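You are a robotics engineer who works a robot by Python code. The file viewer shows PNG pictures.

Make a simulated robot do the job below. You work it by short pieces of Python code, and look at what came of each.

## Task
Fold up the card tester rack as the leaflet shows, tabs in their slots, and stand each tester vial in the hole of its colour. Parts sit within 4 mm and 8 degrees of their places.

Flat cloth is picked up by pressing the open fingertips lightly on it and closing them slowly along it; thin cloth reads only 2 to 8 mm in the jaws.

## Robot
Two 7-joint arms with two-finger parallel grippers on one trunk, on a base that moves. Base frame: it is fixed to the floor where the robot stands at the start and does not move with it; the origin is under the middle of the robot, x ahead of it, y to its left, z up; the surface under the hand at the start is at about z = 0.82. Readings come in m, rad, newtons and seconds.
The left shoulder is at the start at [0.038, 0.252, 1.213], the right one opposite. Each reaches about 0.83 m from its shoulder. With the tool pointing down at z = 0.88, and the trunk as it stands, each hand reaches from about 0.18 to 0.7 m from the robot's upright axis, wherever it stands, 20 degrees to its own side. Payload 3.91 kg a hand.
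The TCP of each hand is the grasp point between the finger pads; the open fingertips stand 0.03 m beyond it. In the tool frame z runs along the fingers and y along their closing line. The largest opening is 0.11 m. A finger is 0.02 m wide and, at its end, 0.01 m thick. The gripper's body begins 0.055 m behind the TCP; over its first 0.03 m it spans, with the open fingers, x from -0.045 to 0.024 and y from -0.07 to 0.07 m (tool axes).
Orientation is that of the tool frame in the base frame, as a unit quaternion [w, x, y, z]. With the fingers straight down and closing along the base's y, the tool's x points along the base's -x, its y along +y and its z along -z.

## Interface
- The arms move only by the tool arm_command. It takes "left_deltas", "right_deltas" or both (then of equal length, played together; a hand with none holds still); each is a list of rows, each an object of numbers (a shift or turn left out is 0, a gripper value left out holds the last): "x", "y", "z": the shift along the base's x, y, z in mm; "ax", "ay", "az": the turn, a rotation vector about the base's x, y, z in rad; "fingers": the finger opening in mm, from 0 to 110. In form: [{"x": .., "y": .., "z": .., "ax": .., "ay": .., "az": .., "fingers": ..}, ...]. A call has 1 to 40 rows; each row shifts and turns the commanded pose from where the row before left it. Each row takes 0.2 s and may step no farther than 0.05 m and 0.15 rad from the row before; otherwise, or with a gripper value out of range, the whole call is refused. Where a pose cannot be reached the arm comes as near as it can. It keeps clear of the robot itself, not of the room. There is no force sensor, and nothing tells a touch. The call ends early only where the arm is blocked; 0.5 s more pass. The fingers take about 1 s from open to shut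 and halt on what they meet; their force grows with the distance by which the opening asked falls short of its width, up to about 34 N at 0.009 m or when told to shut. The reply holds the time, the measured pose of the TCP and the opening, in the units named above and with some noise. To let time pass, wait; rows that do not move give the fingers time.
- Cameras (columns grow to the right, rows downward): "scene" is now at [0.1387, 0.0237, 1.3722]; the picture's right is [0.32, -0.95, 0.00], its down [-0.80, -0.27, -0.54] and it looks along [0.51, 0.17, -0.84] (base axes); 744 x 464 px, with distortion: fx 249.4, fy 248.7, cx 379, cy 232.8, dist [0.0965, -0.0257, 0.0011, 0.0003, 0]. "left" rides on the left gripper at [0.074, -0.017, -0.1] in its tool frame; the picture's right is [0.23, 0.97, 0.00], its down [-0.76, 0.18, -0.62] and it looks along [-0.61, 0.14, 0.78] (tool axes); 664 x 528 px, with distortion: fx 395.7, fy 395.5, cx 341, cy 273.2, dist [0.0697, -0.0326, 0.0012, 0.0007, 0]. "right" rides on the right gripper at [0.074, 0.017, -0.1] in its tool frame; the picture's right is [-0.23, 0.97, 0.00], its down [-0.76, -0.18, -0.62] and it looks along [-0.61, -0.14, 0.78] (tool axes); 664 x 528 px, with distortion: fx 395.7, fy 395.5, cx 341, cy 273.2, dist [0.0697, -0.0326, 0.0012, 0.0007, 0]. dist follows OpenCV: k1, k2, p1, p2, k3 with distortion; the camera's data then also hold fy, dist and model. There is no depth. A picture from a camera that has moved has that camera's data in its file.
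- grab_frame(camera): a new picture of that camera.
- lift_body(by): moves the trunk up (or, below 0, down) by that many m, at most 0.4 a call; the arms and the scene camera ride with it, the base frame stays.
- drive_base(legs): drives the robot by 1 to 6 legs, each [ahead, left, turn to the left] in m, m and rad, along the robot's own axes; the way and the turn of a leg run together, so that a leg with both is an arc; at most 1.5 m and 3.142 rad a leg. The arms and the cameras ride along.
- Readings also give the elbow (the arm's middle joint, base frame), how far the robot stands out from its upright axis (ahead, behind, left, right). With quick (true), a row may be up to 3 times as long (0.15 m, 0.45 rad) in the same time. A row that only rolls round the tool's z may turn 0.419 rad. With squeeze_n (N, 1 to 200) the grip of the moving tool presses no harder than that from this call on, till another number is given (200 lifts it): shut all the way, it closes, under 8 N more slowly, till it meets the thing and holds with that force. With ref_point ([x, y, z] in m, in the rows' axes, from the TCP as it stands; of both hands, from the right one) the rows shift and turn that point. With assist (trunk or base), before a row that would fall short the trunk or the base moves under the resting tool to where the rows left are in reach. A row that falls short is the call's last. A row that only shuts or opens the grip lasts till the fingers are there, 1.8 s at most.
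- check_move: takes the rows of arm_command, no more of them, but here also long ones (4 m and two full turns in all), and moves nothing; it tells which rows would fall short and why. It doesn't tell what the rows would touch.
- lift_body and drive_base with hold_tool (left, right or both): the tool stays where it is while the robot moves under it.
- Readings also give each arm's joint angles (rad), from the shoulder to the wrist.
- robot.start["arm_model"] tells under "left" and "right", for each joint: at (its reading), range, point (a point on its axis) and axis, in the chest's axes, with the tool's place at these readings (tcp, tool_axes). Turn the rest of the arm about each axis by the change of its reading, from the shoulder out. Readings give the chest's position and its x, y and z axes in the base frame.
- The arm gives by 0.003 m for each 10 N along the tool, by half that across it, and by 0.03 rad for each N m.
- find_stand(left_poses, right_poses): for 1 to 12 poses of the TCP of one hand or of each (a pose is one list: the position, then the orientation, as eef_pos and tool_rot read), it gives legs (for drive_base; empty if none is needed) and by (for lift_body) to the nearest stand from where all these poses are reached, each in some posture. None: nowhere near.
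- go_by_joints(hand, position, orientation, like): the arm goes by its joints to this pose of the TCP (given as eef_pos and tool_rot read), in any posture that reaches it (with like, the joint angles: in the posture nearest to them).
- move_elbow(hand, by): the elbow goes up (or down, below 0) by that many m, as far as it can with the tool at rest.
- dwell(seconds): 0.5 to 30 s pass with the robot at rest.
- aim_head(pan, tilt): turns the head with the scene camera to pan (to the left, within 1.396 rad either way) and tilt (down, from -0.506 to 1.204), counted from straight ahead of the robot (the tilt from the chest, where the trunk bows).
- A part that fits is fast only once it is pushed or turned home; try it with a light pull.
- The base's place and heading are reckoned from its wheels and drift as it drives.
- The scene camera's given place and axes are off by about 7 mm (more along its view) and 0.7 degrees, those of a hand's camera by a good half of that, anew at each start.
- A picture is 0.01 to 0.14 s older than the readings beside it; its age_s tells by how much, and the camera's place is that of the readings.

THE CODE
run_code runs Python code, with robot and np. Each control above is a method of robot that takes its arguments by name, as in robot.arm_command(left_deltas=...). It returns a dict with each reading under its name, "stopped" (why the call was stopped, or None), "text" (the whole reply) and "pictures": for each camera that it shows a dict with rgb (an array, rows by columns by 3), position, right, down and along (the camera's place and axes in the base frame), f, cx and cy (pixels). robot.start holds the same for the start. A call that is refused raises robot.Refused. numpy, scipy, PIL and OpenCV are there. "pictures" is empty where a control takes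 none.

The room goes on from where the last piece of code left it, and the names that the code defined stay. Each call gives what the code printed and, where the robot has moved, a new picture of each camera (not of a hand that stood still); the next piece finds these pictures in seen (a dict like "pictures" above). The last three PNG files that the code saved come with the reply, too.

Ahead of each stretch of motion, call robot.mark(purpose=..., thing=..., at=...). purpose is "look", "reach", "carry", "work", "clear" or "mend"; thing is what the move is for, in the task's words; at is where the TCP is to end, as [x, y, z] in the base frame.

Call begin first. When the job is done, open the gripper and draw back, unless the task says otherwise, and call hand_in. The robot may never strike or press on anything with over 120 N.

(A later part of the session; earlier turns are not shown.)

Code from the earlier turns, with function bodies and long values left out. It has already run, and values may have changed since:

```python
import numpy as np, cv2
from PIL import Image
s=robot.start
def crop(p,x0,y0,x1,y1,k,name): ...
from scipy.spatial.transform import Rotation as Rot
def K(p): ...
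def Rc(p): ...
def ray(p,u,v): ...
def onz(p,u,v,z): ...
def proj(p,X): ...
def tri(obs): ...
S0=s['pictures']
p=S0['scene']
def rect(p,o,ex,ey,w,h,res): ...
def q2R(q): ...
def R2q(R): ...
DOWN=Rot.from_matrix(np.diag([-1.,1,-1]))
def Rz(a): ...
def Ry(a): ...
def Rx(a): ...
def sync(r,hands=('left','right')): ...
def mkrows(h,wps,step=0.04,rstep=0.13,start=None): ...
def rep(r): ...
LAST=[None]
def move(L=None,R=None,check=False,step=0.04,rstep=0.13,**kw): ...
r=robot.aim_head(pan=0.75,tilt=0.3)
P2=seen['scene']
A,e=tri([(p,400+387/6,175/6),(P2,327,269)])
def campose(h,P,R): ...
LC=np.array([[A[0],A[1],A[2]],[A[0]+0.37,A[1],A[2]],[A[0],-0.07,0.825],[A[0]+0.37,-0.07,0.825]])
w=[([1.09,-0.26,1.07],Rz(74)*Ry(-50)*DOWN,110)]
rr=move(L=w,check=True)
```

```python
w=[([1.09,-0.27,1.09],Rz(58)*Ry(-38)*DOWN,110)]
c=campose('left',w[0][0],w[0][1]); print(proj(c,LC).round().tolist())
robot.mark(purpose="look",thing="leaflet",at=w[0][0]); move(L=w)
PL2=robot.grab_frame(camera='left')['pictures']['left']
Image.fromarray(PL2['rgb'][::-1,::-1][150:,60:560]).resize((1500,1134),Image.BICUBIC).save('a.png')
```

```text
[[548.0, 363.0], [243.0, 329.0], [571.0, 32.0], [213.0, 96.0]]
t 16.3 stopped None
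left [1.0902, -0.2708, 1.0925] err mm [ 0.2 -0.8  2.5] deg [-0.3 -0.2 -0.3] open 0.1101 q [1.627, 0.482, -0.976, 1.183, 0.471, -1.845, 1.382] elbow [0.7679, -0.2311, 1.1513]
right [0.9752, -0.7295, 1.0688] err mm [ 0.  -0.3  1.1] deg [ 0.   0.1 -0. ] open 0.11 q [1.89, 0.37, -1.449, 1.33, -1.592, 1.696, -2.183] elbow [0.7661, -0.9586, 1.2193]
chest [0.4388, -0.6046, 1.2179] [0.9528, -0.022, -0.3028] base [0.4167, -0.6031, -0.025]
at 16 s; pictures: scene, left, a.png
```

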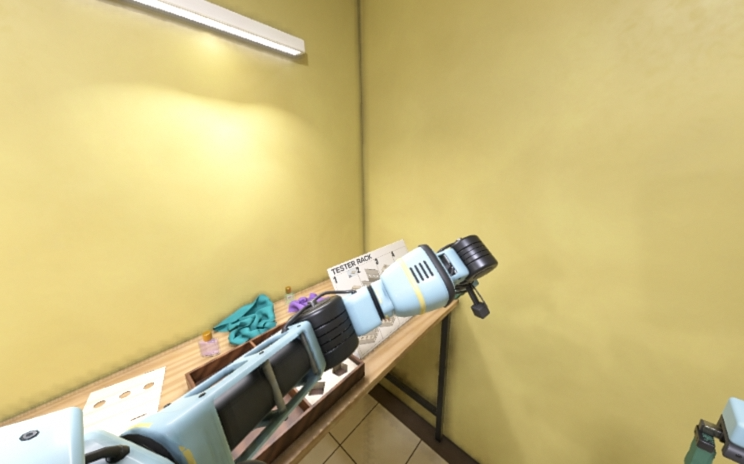

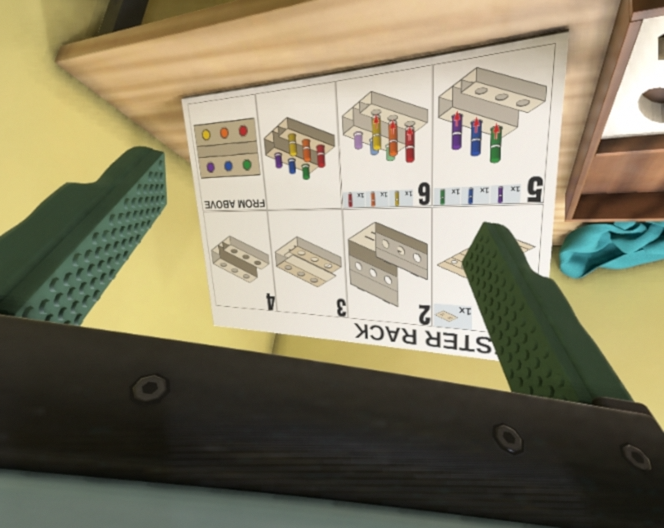

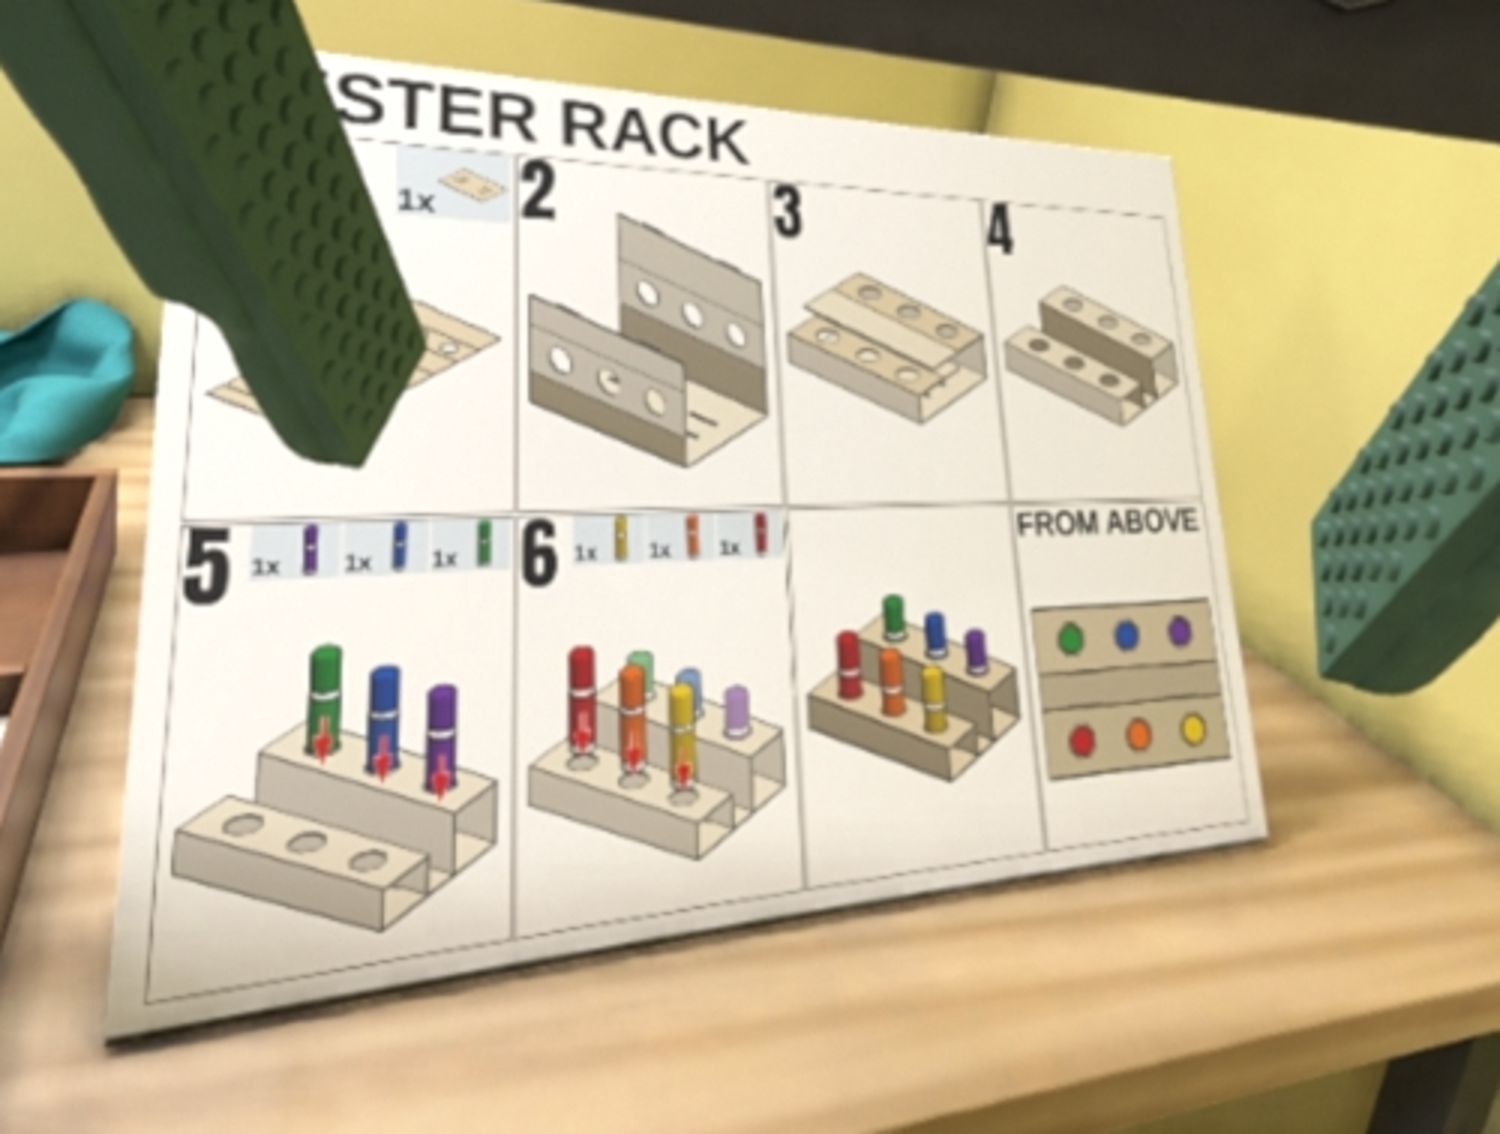

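```python
from scipy.ndimage import map_coordinates
def edgeprof(pic,A,B,z,ch=2,n=60,half=0.006):
    A=np.array(A);B=np.array(B);t=(B-A)/np.linalg.norm(B-A);nn=np.array([t[1],-t[0]]);out=[]
    ss=np.linspace(-half,half,61)
    for f in np.linspace(0.02,0.98,n):
        prof=0
        for dt in(-.001,0,.001):
            X=np.c_[A+(B-A)*f+dt*t+ss[:,None]*nn,np.full(len(ss),z)]
            uv=proj(pic,X); prof=prof+map_coordinates(pic['rgb'][...,ch].astype(float),[uv[:,1],uv[:,0]],order=1)
        g=np.abs(np.diff(prof)); g=np.maximum(g-0.3*g.max(),0); out.append((f*np.linalg.norm(B-A),(g*(ss[1:]+ss[:-1])/2).sum()/max(g.sum(),1e-9)))
    return np.array(out)*1e3
print('far scene',edgeprof(p,[0.6166,0.3553],[0.5369,0.0526],0.82,n=30).round(1).tolist())
print('near scene',edgeprof(p,[0.4751,0.395],[0.3952,0.0911],0.82,n=30).round(1).tolist())
a_=onz(S0['left'],479,157,0.82);b_=onz(S0['left'],217,1,0.82);print(a_,b_)
print('far left',edgeprof(S0['left'],a_[:2],b_[:2],0.82,n=30,half=0.003).round(2).tolist())
print('wall', onz(S0['left'],600,172,0.82), onz(S0['left'],660,92,0.82))
d=ray(P2,365,200); print(P2['position'],d,[P2['position']+d*(x-P2['position'][0])/d[0] for x in(1.47,1.5,1.53)])
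d=ray(p,390,30); print(tri([(p,389.5,41),(P2,367,268)]))
crop(P2,60,330,220,464,7,'a.png')
```

```text
far scene [[6.3, -1.3], [16.6, -1.8], [27.0, -1.4], [37.3, -1.7], [47.7, -2.0], [58.1, -1.6], [68.4, -1.2], [78.8, -1.6], [89.2, -1.4], [99.5, -1.0], [109.9, -1.6], [120.2, -1.0], [130.6, -1.9], [141.0, -1.4], [151.3, -2.1], [161.7, -1.4], [172.1, -2.0], [182.4, -1.7], [192.8, -2.1], [203.1, -1.5], [213.5, -1.4], [223.9, -1.0], [234.2, -0.3], [244.6, -1.2], [254.9, -1.4], [265.3, -1.8], [275.7, -2.0], [286.0, -2.0], [296.4, -1.7], [306.8, -1.8]]
near scene [[6.3, 0.2], [16.7, 0.3], [27.1, 0.4], [37.5, 0.1], [47.9, 0.8], [58.3, 0.5], [68.7, 0.6], [79.1, 0.2], [89.5, 0.4], [99.9, 0.1], [110.3, 0.7], [120.7, 0.6], [131.1, 0.5], [141.5, -0.1], [151.9, 0.6], [162.3, 0.8], [172.7, 0.6], [183.1, 0.9], [193.5, 0.6], [203.9, 0.7], [214.3, 0.3], [224.7, -0.3], [235.1, -0.5], [245.5, -0.4], [255.9, 0.7], [266.3, -0.0], [276.7, 0.1], [287.1, 0.1], [297.5, -0.2], [307.9, 0.1]]
[0.6189 0.3588 0.82  ] [0.5676 0.1686 0.82  ]
far left [[3.94, -0.46], [10.46, -0.42], [16.98, -0.45], [23.5, -0.5], [30.01, -0.48], [36.53, -0.44], [43.05, -0.46], [49.57, -0.5], [56.09, -0.51], [62.61, -0.53], [69.13, -0.55], [75.65, -0.49], [82.17, -0.46], [88.69, -0.5], [95.21, -0.47], [101.72, -0.47], [108.24, -0.43], [114.76, -0.44], [121.28, -0.44], [127.8, -0.48], [134.32, -0.5], [140.84, -0.5], [147.36, -0.5], [153.88, -0.52], [160.4, -0.51], [166.91, -0.48], [173.43, -0.5], [179.95, -0.53], [186.47, -0.51], [192.99, 2.4]]
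wall [0.6103 0.4505 0.82  ] [0.553  0.4532 0.82  ]
[ 0.5638 -0.5393  1.4362] [ 0.6996  0.6948 -0.1668] [array([1.47  , 0.3607, 1.2201]), array([1.5   , 0.3905, 1.2129]), array([1.53  , 0.4203, 1.2058])]
(array([1.5607, 0.4446, 0.7958]), [array([0.7, 3.9]), array([-0.2, -2.5])])
at 16 s; pictures: a.png
```

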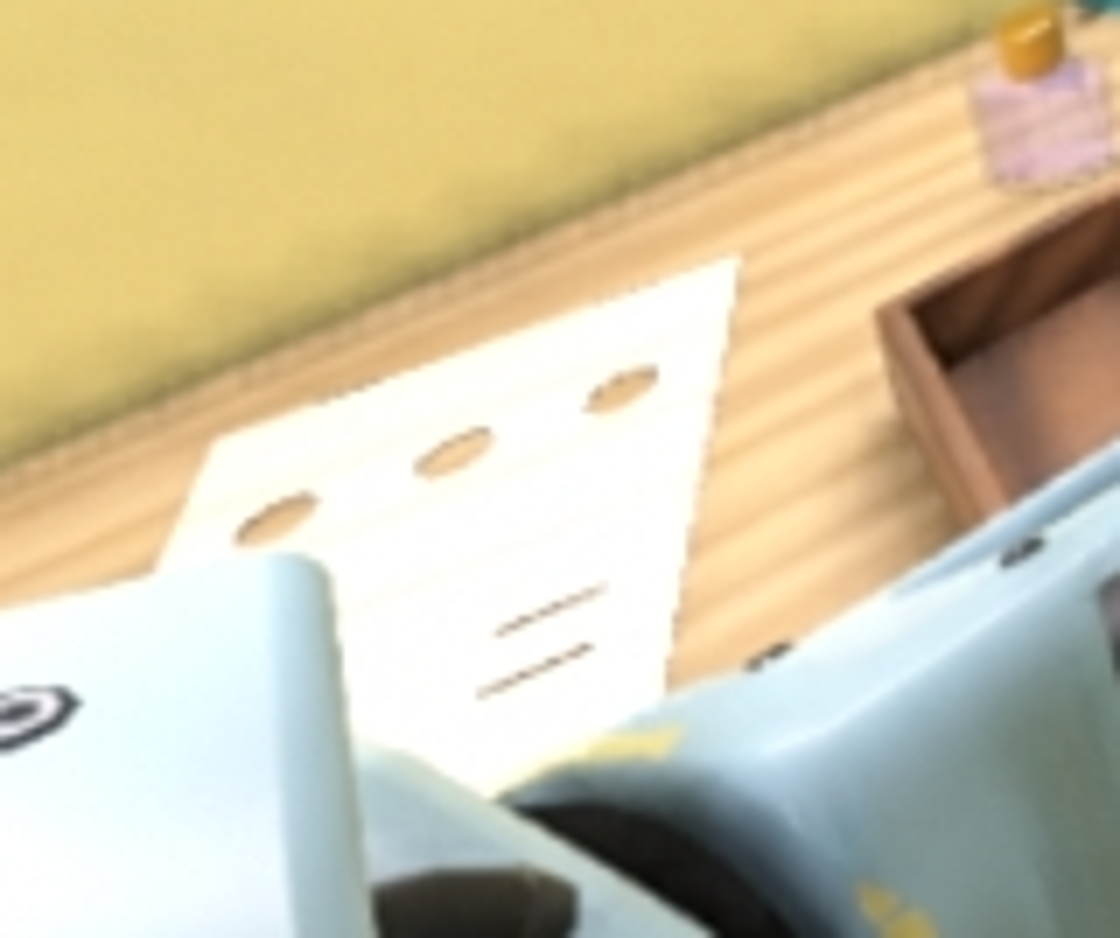

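```python
from scipy.optimize import least_squares
AM=s['arm_model']
def fk(h,q,chest):
    m=AM[h];R=np.eye(3);t=np.zeros(3);pts=[]
    for i in range(7):
        pt=np.array(m['point'][i]);pts.append(R@pt+t)
        Ri=cv2.Rodrigues(np.array(m['axis'][i])/np.linalg.norm(m['axis'][i])*(q[i]-m['at'][i]))[0]
        t=R@(pt-Ri@pt)+t;R=R@Ri
    cp,cR=chest
    TA=np.array(m['tool_axes']).T
    return cp+cR@(R@np.array(m['tcp'])+t),cR@R@TA,[cp+cR@x for x in pts]
def chestof(r): return np.array(r['chest position']),np.array(r['chest axes']).T
r=LAST[0];a_,b_,c_=fk('left',r['left_joint angles'],chestof(r));print(a_,r['left_eef_pos'],c_[3],r['left_elbow']);print(b_,q2R(r['left_tool_rot']).as_matrix())
def chest_at(x,y,hd,dz=0):
    R=Rz(np.degrees(hd)).as_matrix();return np.array([x,y,dz])+R@np.array([0.017,0,1.219]),R@np.array(s['chest axes']).T
def ik(h,P,R,chest,q0,q3=None):
    lo,hi=np.array(AM[h]['range']).T;M=R.as_matrix()
    def f(q):
        a,b,_=fk(h,q,chest);e=np.r_[(a-P)*10,cv2.Rodrigues(b@M.T)[0].ravel()]
        return np.r_[e,(q-q0)*0.003] if q3 is None else np.r_[e,(q[2]-q3)*0.3]
    o=least_squares(f,np.clip(q0,lo+.03,hi-.03),bounds=(lo+.02,hi-.02),max_nfev=60)
    return o.x,np.linalg.norm(o.fun[:6]),fk(h,o.x,chest)[2]
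def scan(h,P,R,chest):
    q0=np.array(s[h+'_joint angles'])
    for q3 in(-0.2,-0.5,-0.8,-1.1,-1.5,-2.0):
        q,e,pts=ik(h,np.array(P),R,chest,q0,q3)
        print('  ',q.round(2),'err %.3f'%e,'elbow',pts[3].round(3),'wrist',pts[5].round(3))
Y=Rz(-15)
for ch in[(0,-0.04,0.2,0),(0,-0.04,0.2,-0.08)]:
    c=chest_at(*ch);print(ch)
    print('hold');scan('left',[0.51,0.235,0.846],Y*Rx(-25)*Ry(-15)*DOWN,c)
    print('backlift');scan('left',[0.535,0.335,0.85],Y*DOWN,c)
    print('frontlift');scan('right',[0.478,0.11,0.85],Y*DOWN,c)
```

```text
[ 1.0906 -0.2692  1.0925] [1.0902, -0.2708, 1.0925] [ 0.7676 -0.2279  1.1519] [0.7679, -0.2311, 1.1513]
[[-0.4161 -0.8467  0.3318]
 [-0.6697  0.532   0.5181]
 [-0.6152 -0.0066 -0.7884]] [[-0.4195 -0.8451  0.3314]
 [-0.6694  0.5346  0.5158]
 [-0.6131 -0.0055 -0.79  ]]
(0, -0.04, 0.2, 0)
hold
   [ 0.9   0.16 -0.2   1.29  0.74 -1.69 -0.15] err 0.000 elbow [0.18  0.301 0.956] wrist [0.483 0.323 1.012]
   [ 0.97  0.35 -0.5   1.29  1.02 -1.53 -0.01] err 0.000 elbow [0.177 0.354 0.978] wrist [0.483 0.323 1.012]
   [ 1.09  0.49 -0.8   1.29  1.25 -1.35  0.07] err 0.000 elbow [0.182 0.394 1.011] wrist [0.483 0.323 1.012]
   [ 1.24  0.58 -1.1   1.29  1.45 -1.19  0.11] err 0.000 elbow [0.192 0.419 1.048] wrist [0.483 0.323 1.012]
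   [ 1.46  0.63 -1.5   1.29  1.71 -0.98  0.11] err 0.000 elbow [0.209 0.435 1.099] wrist [0.483 0.323 1.012]
   [ 1.75  0.59 -2.    1.29  2.11 -0.74 -0.01] err 0.000 elbow [0.235 0.43  1.162] wrist [0.483 0.323 1.012]
backlift
   [ 1.1   0.12 -0.2   1.01  0.23 -1.79 -0.36] err 0.000 elbow [0.231 0.299 1.003] wrist [0.535 0.335 1.04 ]
   [ 1.16  0.27 -0.5   1.01  0.54 -1.72 -0.2 ] err 0.000 elbow [0.227 0.338 1.018] wrist [0.535 0.335 1.04 ]
   [ 1.25  0.38 -0.8   1.01  0.82 -1.63 -0.08] err 0.000 elbow [0.228 0.368 1.043] wrist [0.535 0.335 1.04 ]
   [ 1.37  0.46 -1.1   1.01  1.07 -1.51  0.  ] err 0.000 elbow [0.233 0.389 1.073] wrist [0.535 0.335 1.04 ]
   [ 1.55  0.5  -1.5   1.01  1.37 -1.34  0.06] err 0.000 elbow [0.243 0.403 1.115] wrist [0.535 0.335 1.04 ]
   [ 1.77  0.46 -2.    1.01  1.75 -1.12  0.07] err 0.000 elbow [0.261 0.397 1.169] wrist [0.535 0.335 1.04 ]
frontlift
   [ 1.05 -0.27 -0.64  1.07 -2.84  1.81 -1.96] err 0.044 elbow [ 0.291 -0.13   0.996] wrist [0.486 0.105 1.04 ]
   [ 1.05 -0.26 -0.67  1.08 -2.84  1.81 -1.94] err 0.017 elbow [ 0.292 -0.132  0.996] wrist [0.481 0.108 1.04 ]
   [ 1.1  -0.2  -0.8   1.08 -2.71  1.78 -1.86] err 0.000 elbow [ 0.307 -0.144  1.003] wrist [0.478 0.11  1.04 ]
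   [ 1.25 -0.1  -1.1   1.08 -2.37  1.67 -1.7 ] err 0.000 elbow [ 0.343 -0.167  1.032] wrist [0.478 0.11  1.04 ]
   [ 1.48 -0.04 -1.5   1.08 -1.96  1.46 -1.55] err 0.000 elbow [ 0.377 -0.178  1.086] wrist [0.478 0.11  1.04 ]
   [ 1.76 -0.09 -2.    1.08 -1.47  1.15 -1.51] err 0.000 elbow [ 0.393 -0.16   1.163] wrist [0.478 0.11  1.04 ]
(0, -0.04, 0.2, -0.08)
hold
   [ 0.98  0.18 -0.2   1.43  0.8  -1.86 -0.02] err 0.000 elbow [0.198 0.311 0.894] wrist [0.483 0.323 1.012]
   [ 1.06  0.39 -0.5   1.43  1.09 -1.66  0.13] err 0.000 elbow [0.191 0.371 0.922] wrist [0.483 0.323 1.012]
   [ 1.19  0.54 -0.8   1.43  1.32 -1.47  0.2 ] err 0.000 elbow [0.192 0.413 0.961] wrist [0.483 0.323 1.012]
   [ 1.35  0.64 -1.1   1.43  1.51 -1.29  0.23] err 0.000 elbow [0.197 0.438 1.004] wrist [0.483 0.323 1.012]
   [ 1.6   0.7  -1.5   1.43  1.75 -1.07  0.22] err 0.000 elbow [0.207 0.453 1.06 ] wrist [0.483 0.323 1.012]
   [ 1.91  0.65 -2.    1.43  2.11 -0.83  0.1 ] err 0.000 elbow [0.225 0.446 1.13 ] wrist [0.483 0.323 1.012]
backlift
   [ 1.18  0.14 -0.2   1.15  0.27 -1.99 -0.33] err 0.000 elbow [0.243 0.308 0.943] wrist [0.535 0.335 1.04 ]
   [ 1.24  0.3  -0.5   1.15  0.61 -1.91 -0.15] err 0.000 elbow [0.237 0.353 0.962] wrist [0.535 0.335 1.04 ]
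   [ 1.34  0.43 -0.8   1.15  0.9  -1.79 -0.02] err 0.000 elbow [0.234 0.386 0.992] wrist [0.535 0.335 1.04 ]
   [ 1.48  0.52 -1.1   1.15  1.14 -1.65  0.07] err 0.000 elbow [0.235 0.409 1.027] wrist [0.535 0.335 1.04 ]
   [ 1.68  0.56 -1.5   1.15  1.43 -1.47  0.12] err 0.000 elbow [0.241 0.422 1.076] wrist [0.535 0.335 1.04 ]
   [ 1.93  0.52 -2.    1.15  1.79 -1.23  0.11] err 0.000 elbow [0.253 0.414 1.137] wrist [0.535 0.335 1.04 ]
frontlift
   [ 1.1  -0.29 -0.59  1.22 -2.84  1.99 -1.94] err 0.053 elbow [ 0.301 -0.124  0.931] wrist [0.481 0.103 1.038]
   [ 1.12 -0.27 -0.64  1.22 -2.8   1.99 -1.9 ] err 0.030 elbow [ 0.307 -0.128  0.934] wrist [0.478 0.106 1.039]
   [ 1.21 -0.19 -0.8   1.21 -2.6   1.95 -1.78] err 0.000 elbow [ 0.33  -0.145  0.949] wrist [0.478 0.11  1.04 ]
   [ 1.38 -0.07 -1.1   1.21 -2.23  1.8  -1.61] err 0.000 elbow [ 0.366 -0.173  0.987] wrist [0.478 0.11  1.04 ]
   [ 1.63  0.   -1.5   1.21 -1.82  1.55 -1.48] err 0.000 elbow [ 0.397 -0.187  1.054] wrist [0.478 0.11  1.04 ]
   [ 1.95 -0.05 -2.    1.21 -1.33  1.2  -1.48] err 0.000 elbow [ 0.401 -0.17   1.145] wrist [0.478 0.11  1.04 ]
at 16 s; pictures: none, as the robot has not moved
```

```python
bx,by,bh=LAST[0]['robot x, y, heading']
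tx,ty,th=0.0,-0.05,0.15
def rel(P,R):
    d=Rz(np.degrees(bh-th)); return np.array([bx,by,0])+d.apply(np.array(P)-[tx,ty,0]), d*R
Pw,Rw=rel([0.52,0.26,1.01],Y*Rx(-10)*Ry(-5)*DOWN); print(Pw)
robot.mark(purpose="reach",thing="card tester rack",at=[0.52,0.26,1.01])
r=move(L=[(Pw,Rw,110)])
def elb(r):
    x,y,h=r['robot x, y, heading']; return np.array([tx,ty,0])+Rz(np.degrees(th-h)).apply(np.array(r['left_elbow'])-[x,y,0])
print('elbow at goal',elb(r))
if elb(r)[1]>0.34:
    r=robot.move_elbow(hand='left',by=-0.05); rep(r); print('elbow at goal',elb(r), r['stands out'])
```

```text
[ 0.9827 -0.3884  1.01  ]
t 19.3 stopped None
left [0.9823, -0.3885, 1.0102] err mm [-0.4 -0.1  0.2] deg [0.2 0.2 0.2] open 0.1101 q [1.421, 0.597, -0.869, 1.457, 1.276, -1.799, 0.286] elbow [0.7353, -0.1931, 1.1031]
right [0.9753, -0.7297, 1.0689] err mm [ 0.1 -0.5  1.2] deg [0. 0. 0.] open 0.11 q [1.89, 0.37, -1.449, 1.33, -1.592, 1.696, -2.182] elbow [0.7661, -0.9586, 1.2193]
chest [0.439, -0.6048, 1.2179] [0.9527, -0.0219, -0.303] base [0.4167, -0.603, -0.025]
elbow at goal [0.2424 0.4091 1.1031]
t 20.3 stopped None
left [0.9819, -0.3873, 1.0114] err mm [-0.8  1.1  1.4] deg [0.1 0.2 0.2] open 0.1101 q [1.267, 0.44, -0.545, 1.454, 1.011, -1.997, 0.187] elbow [0.7344, -0.2341, 1.0567]
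right [0.9753, -0.7296, 1.0693] err mm [ 0.1 -0.4  1.6] deg [0. 0. 0.] open 0.11 q [1.888, 0.37, -1.449, 1.328, -1.592, 1.696, -2.183] elbow [0.7702, -0.9534, 1.2186]
chest [0.4387, -0.6049, 1.2184] [0.9532, -0.0219, -0.3015] base [0.4167, -0.603, -0.025]
elbow at goal [0.2486 0.3686 1.0567] [0.61, 0.28, 0.457, 0.416]
at 20 s; pictures: scene, left
```

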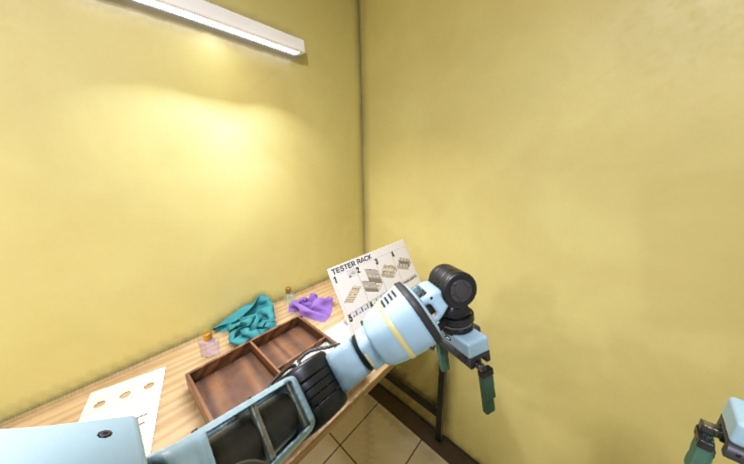

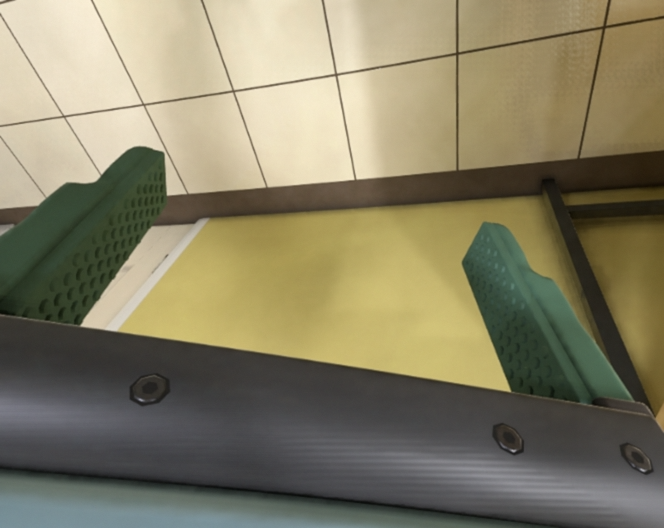

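```python
r=robot.drive_base(legs=[[-0.42,0,0],[0,0.51,0],[0,0,0.175]]); print(r['stopped'])
r=robot.aim_head(pan=0.25,tilt=0.95); sync(r); LAST[0]=r; rep(r); print(r['stands out'])
P3=robot.grab_frame(camera='scene')['pictures']['scene']
Image.fromarray(rect(P3,[0.70,0.48,0.82],[0,-1,0],[-1,0,0],0.66,0.40,0.0005)).save('b.png')
```

```text
None
t 29.6 stopped None
left [0.5443, 0.1993, 1.0103] err mm [0. 0. 0.] deg [0. 0. 0.] open 0.1101 q [1.267, 0.442, -0.548, 1.454, 1.012, -1.995, 0.188] elbow [0.2737, 0.3111, 1.0579]
right [0.594, -0.1371, 1.0676] err mm [0. 0. 0.] deg [0. 0. 0.] open 0.11 q [1.888, 0.37, -1.449, 1.328, -1.592, 1.695, -2.183] elbow [0.4268, -0.396, 1.2194]
chest [0.0429, -0.1032, 1.22] [0.9438, 0.1351, -0.3017] base [0.0259, -0.1008, 0.144]
[0.61, 0.28, 0.458, 0.416]
at 30 s; pictures: scene, right, left, b.png
```

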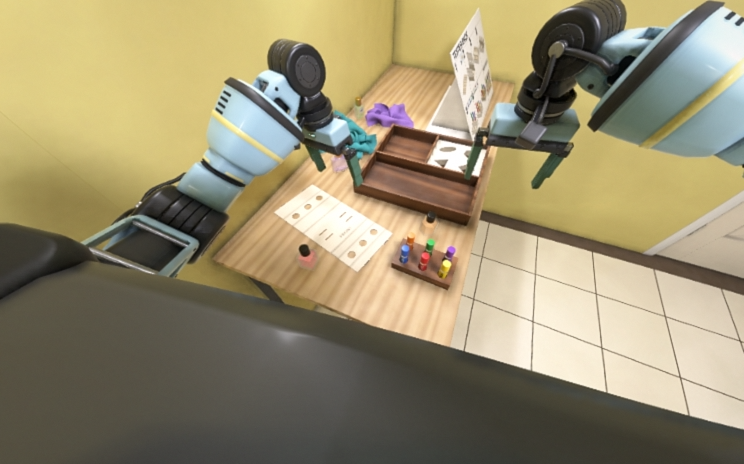

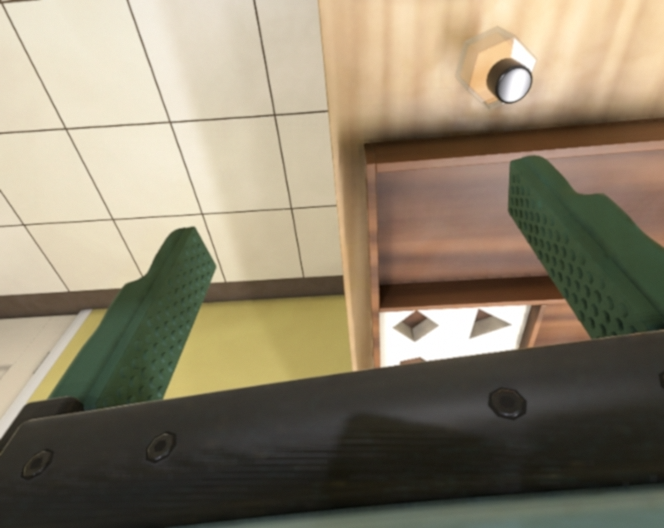

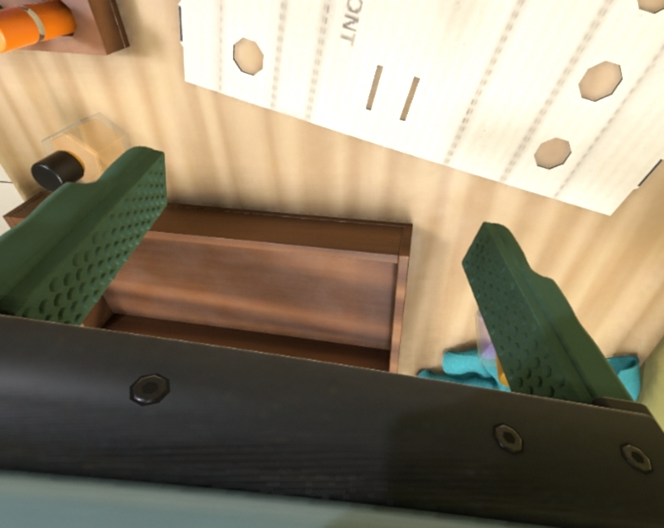

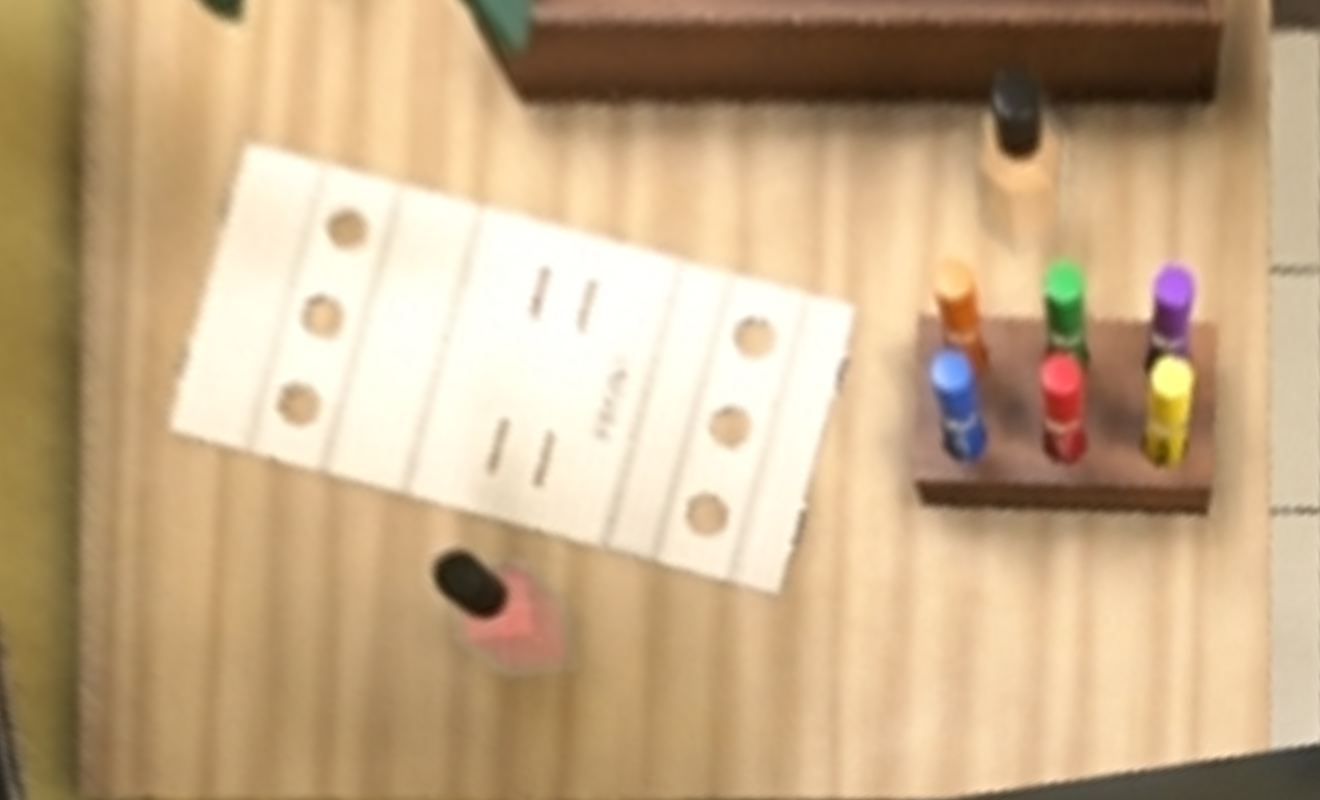

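```python
PLa=seen['left']
for n,(u,v) in dict(tl=(213,260),t2=(330,308),t3=(450,345)).items(): print(n,onz(P3,u,v,0.82))
c1=onz(PLa,611,214,0.821);c2=onz(PLa,185,81,0.821);print(c1,c2,np.linalg.norm(c1-c2))
bb=(c1-c2)/np.linalg.norm(c1-c2);aa=np.cross(bb,[0,0,1]);print(aa,np.degrees(np.arctan2(aa[1],aa[0])))
im=rect(PLa,c1+bb*0.01+aa*0.01,-bb,-aa,0.335,0.12,0.0002);Image.fromarray(im).save('a.png')
crop(PLa,60,130,200,270,7,'b.png')
crop(seen['right'],100,210,240,350,7,'c.png')
print(tri([(PLa,611,214),(P3,313,184.5)]),tri([(PLa,185,81),(P3,392.5,233)]))
```

```text
tl [0.2999 0.433  0.82  ]
t2 [0.2996 0.108  0.82  ]
t3 [ 0.3283 -0.1553  0.82  ]
[0.6298 0.3595 0.821 ] [0.544  0.0485 0.821 ] 0.32261847646779374
[ 0.964  -0.2659  0.    ] -15.418762568943393
(array([0.6449, 0.3699, 0.7974]), [array([-2.5,  1.5]), array([-0.6,  0.2])]) (array([0.543 , 0.0509, 0.8253]), [array([-0.1,  0.3]), array([-0.1,  0.1])])
at 30 s; pictures: a.png, b.png, c.png
```

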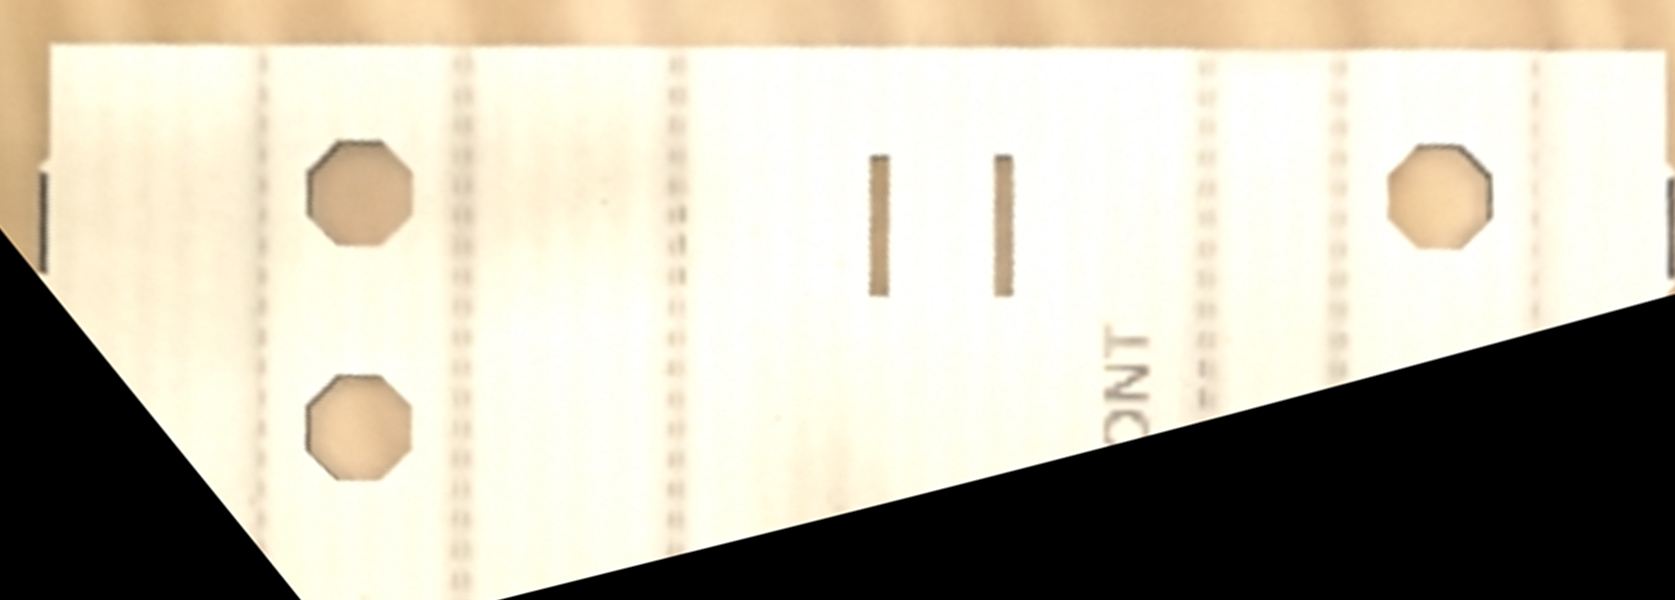

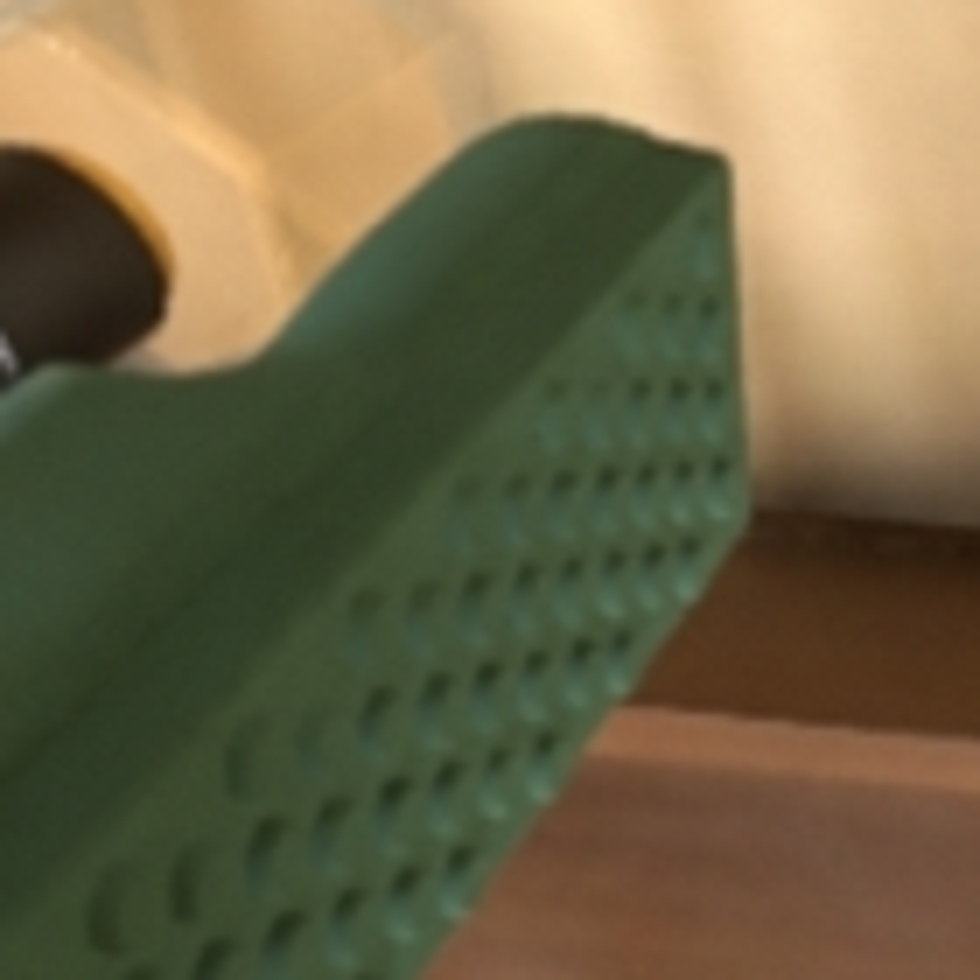

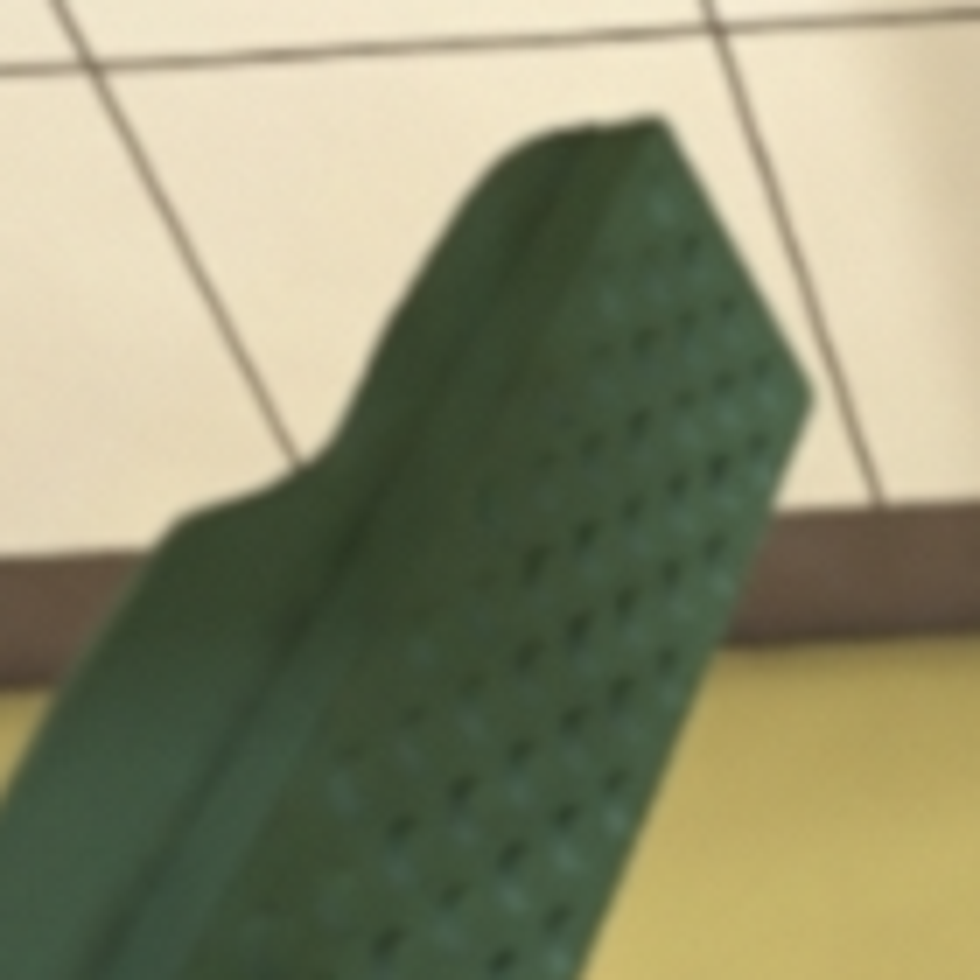

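```python
CF=dict(O=np.array([0.510,0.2075,0.82]),yaw=-15.4)
def W(a,b,z): return CF['O']+Rz(CF['yaw']).apply([a,b,z])
def toC(X): return Rz(-CF['yaw']).apply(np.array(X)-CF['O'])
def OR(lean=0,pitch=0,yaw=0):
    """lean>0: wrist towards +b (back); pitch>0: wrist towards the robot"""
    return Rz(CF['yaw']+yaw)*Rx(-lean)*Ry(-pitch)*DOWN
def tcp_for(X,R,loc): return np.array(X)-R.apply(loc)
RL=OR(22); wl=[(tcp_for(W(-0.005,0.02,0.075),RL,[0,0,0.03]),RL,0,9)]
RR=OR(-2.5); wr=[(tcp_for(W(-0.01,-0.150,0.10),RR,[0,-0.04,0.03]),RR,80,9)]
print(wl[0][0],wr[0][0])
rr=move(L=wl,R=wr,check=True)
move(R=[(W(0,-0.11,0.03),RR,80),(W(0,-0.05,0.11),OR(-20),80)],check=True)
if 'every row' in rr['text']:
    robot.mark(purpose="reach",thing="card tester rack, front wing",at=list(W(0,-0.11,0.03)))
    r=move(L=wl,R=wr); print(r['stands out'])
```

```text
[0.5135 0.2389 0.9228] [0.4708 0.1028 0.9517]
9 rows every row is in reach
12 rows every row is in reach
t 32.5 stopped None
left [0.5129, 0.2389, 0.9224] err mm [-0.6 -0.  -0.4] deg [ 0.  -0.1  0.1] open 0.0 q [1.171, 0.604, -0.663, 1.319, 1.286, -1.801, 0.049] elbow [0.2305, 0.3531, 1.0453]
right [0.4693, 0.104, 0.9521] err mm [-1.5  1.2  0.4] deg [0.2 0.2 0.1] open 0.08 q [1.705, -0.223, -1.557, 1.054, -1.745, 1.487, -1.45] elbow [0.3939, -0.2024, 1.1605]
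chest [0.0429, -0.1033, 1.22] [0.9439, 0.1352, -0.3014] base [0.0259, -0.1009, 0.144]
[0.615, 0.28, 0.504, 0.318]
at 33 s; pictures: scene, right, left
```

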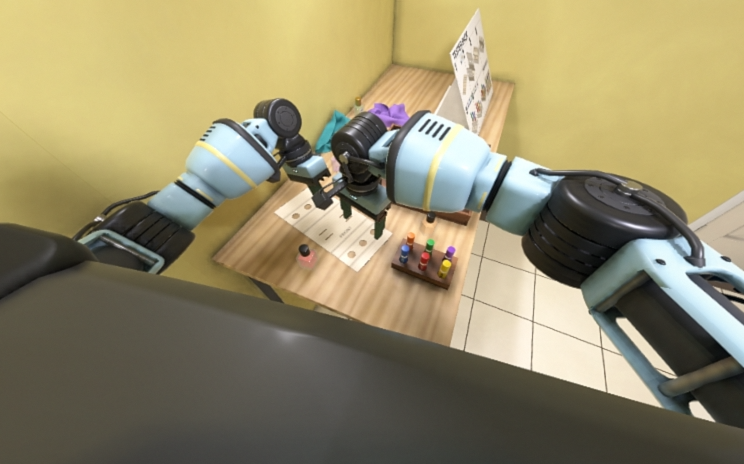

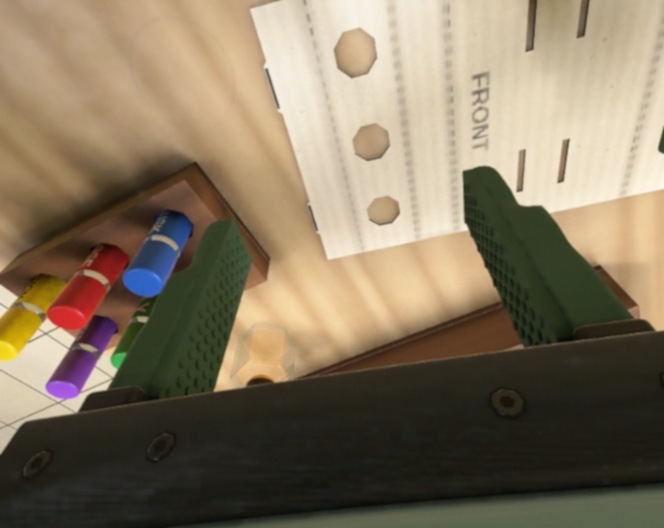

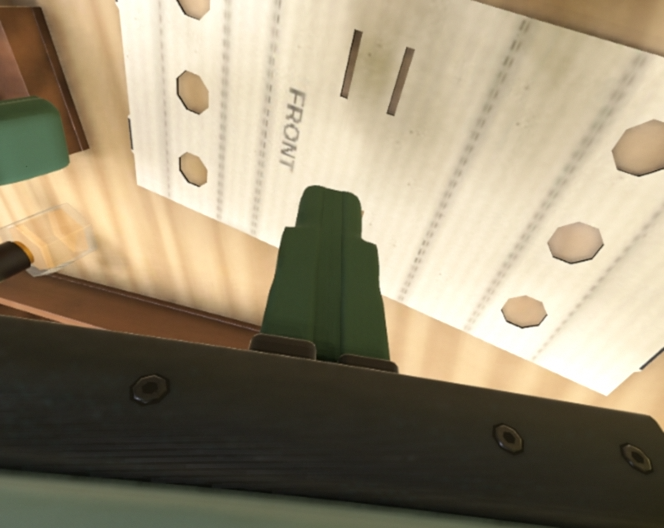

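```python
def shot(h):
    r=robot.grab_frame(camera=h); q=dict(r['pictures'][h]); q['hand']=h
    if h!='scene':
        rr=r if h+'_eef_pos' in r else LAST[0]
        q['P']=np.array(rr[h+'_eef_pos']); q['R']=q2R(rr[h+'_tool_rot']); q['open']=rr[h+'_opening']
    return q
PLb=shot('left');PRb=shot('right');PLa=dict(PLa,hand='left')
def rectC(pic,z=0.0012,res=0.00025,b0=0.2,b1=-0.17,a0=0.09,a1=-0.09):
    R=Rz(CF['yaw']);return rect(pic,W(a0,b0,z),R.apply([0,-1,0]),R.apply([-1,0,0]),b0-b1,a0-a1,res)
Image.fromarray(np.vstack([rectC(PLb),rectC(PRb)])).save('a.png')
def cropgrid(pic,pts,name,h=12,k=12):
    ims=[]
    for u,v in pts:
        M=np.array([[k,0,h*k-u*k],[0,k,h*k-v*k]],float)
        im=cv2.warpAffine(pic['rgb'] if isinstance(pic,dict) else pic,M,(2*h*k,2*h*k),flags=cv2.INTER_CUBIC)
        cv2.drawMarker(im,(h*k,h*k),(255,0,0),cv2.MARKER_CROSS,14,1);ims.append(im)
    return np.hstack(ims)
def nomtool(h): 
    M0=q2R(s[h+'_tool_rot']).as_matrix()
    return campose(h,[0,0,0],Rot.identity())
FT=lambda o:np.array([[0.01,-o/2,0.03],[-0.01,-o/2,0.03],[0.01,o/2,0.03],[-0.01,o/2,0.03]])
for h in('left','right'): print(h,proj(nomtool(h),FT(0.11)))
print(proj(nomtool('right'),FT(0.08)))
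fl=[(163.5,152),(166.6,204),(484,222),(462,262)];fr=[(194.2,226),(216,266),(510,163),(508,210)];fr8=[(233,219),(251,261),(463,170),(466,217)]
Image.fromarray(np.vstack([cropgrid(PL2,fl,''),cropgrid(S0['right'],fr,''),cropgrid(PRb,fr8,'')])).save('b.png')
```

```text
left [[188.6854 158.1587]
 [189.3397 209.2473]
 [488.9138 222.0001]
 [466.3769 263.2443]]
right [[193.0579 221.8795]
 [215.6094 263.0565]
 [493.3331 157.3906]
 [492.7031 208.5498]]
[[230.5862 214.106 ]
 [250.418  256.3018]
 [447.7544 167.4939]
 [450.9418 216.8644]]
at 33 s; pictures: a.png, b.png
```

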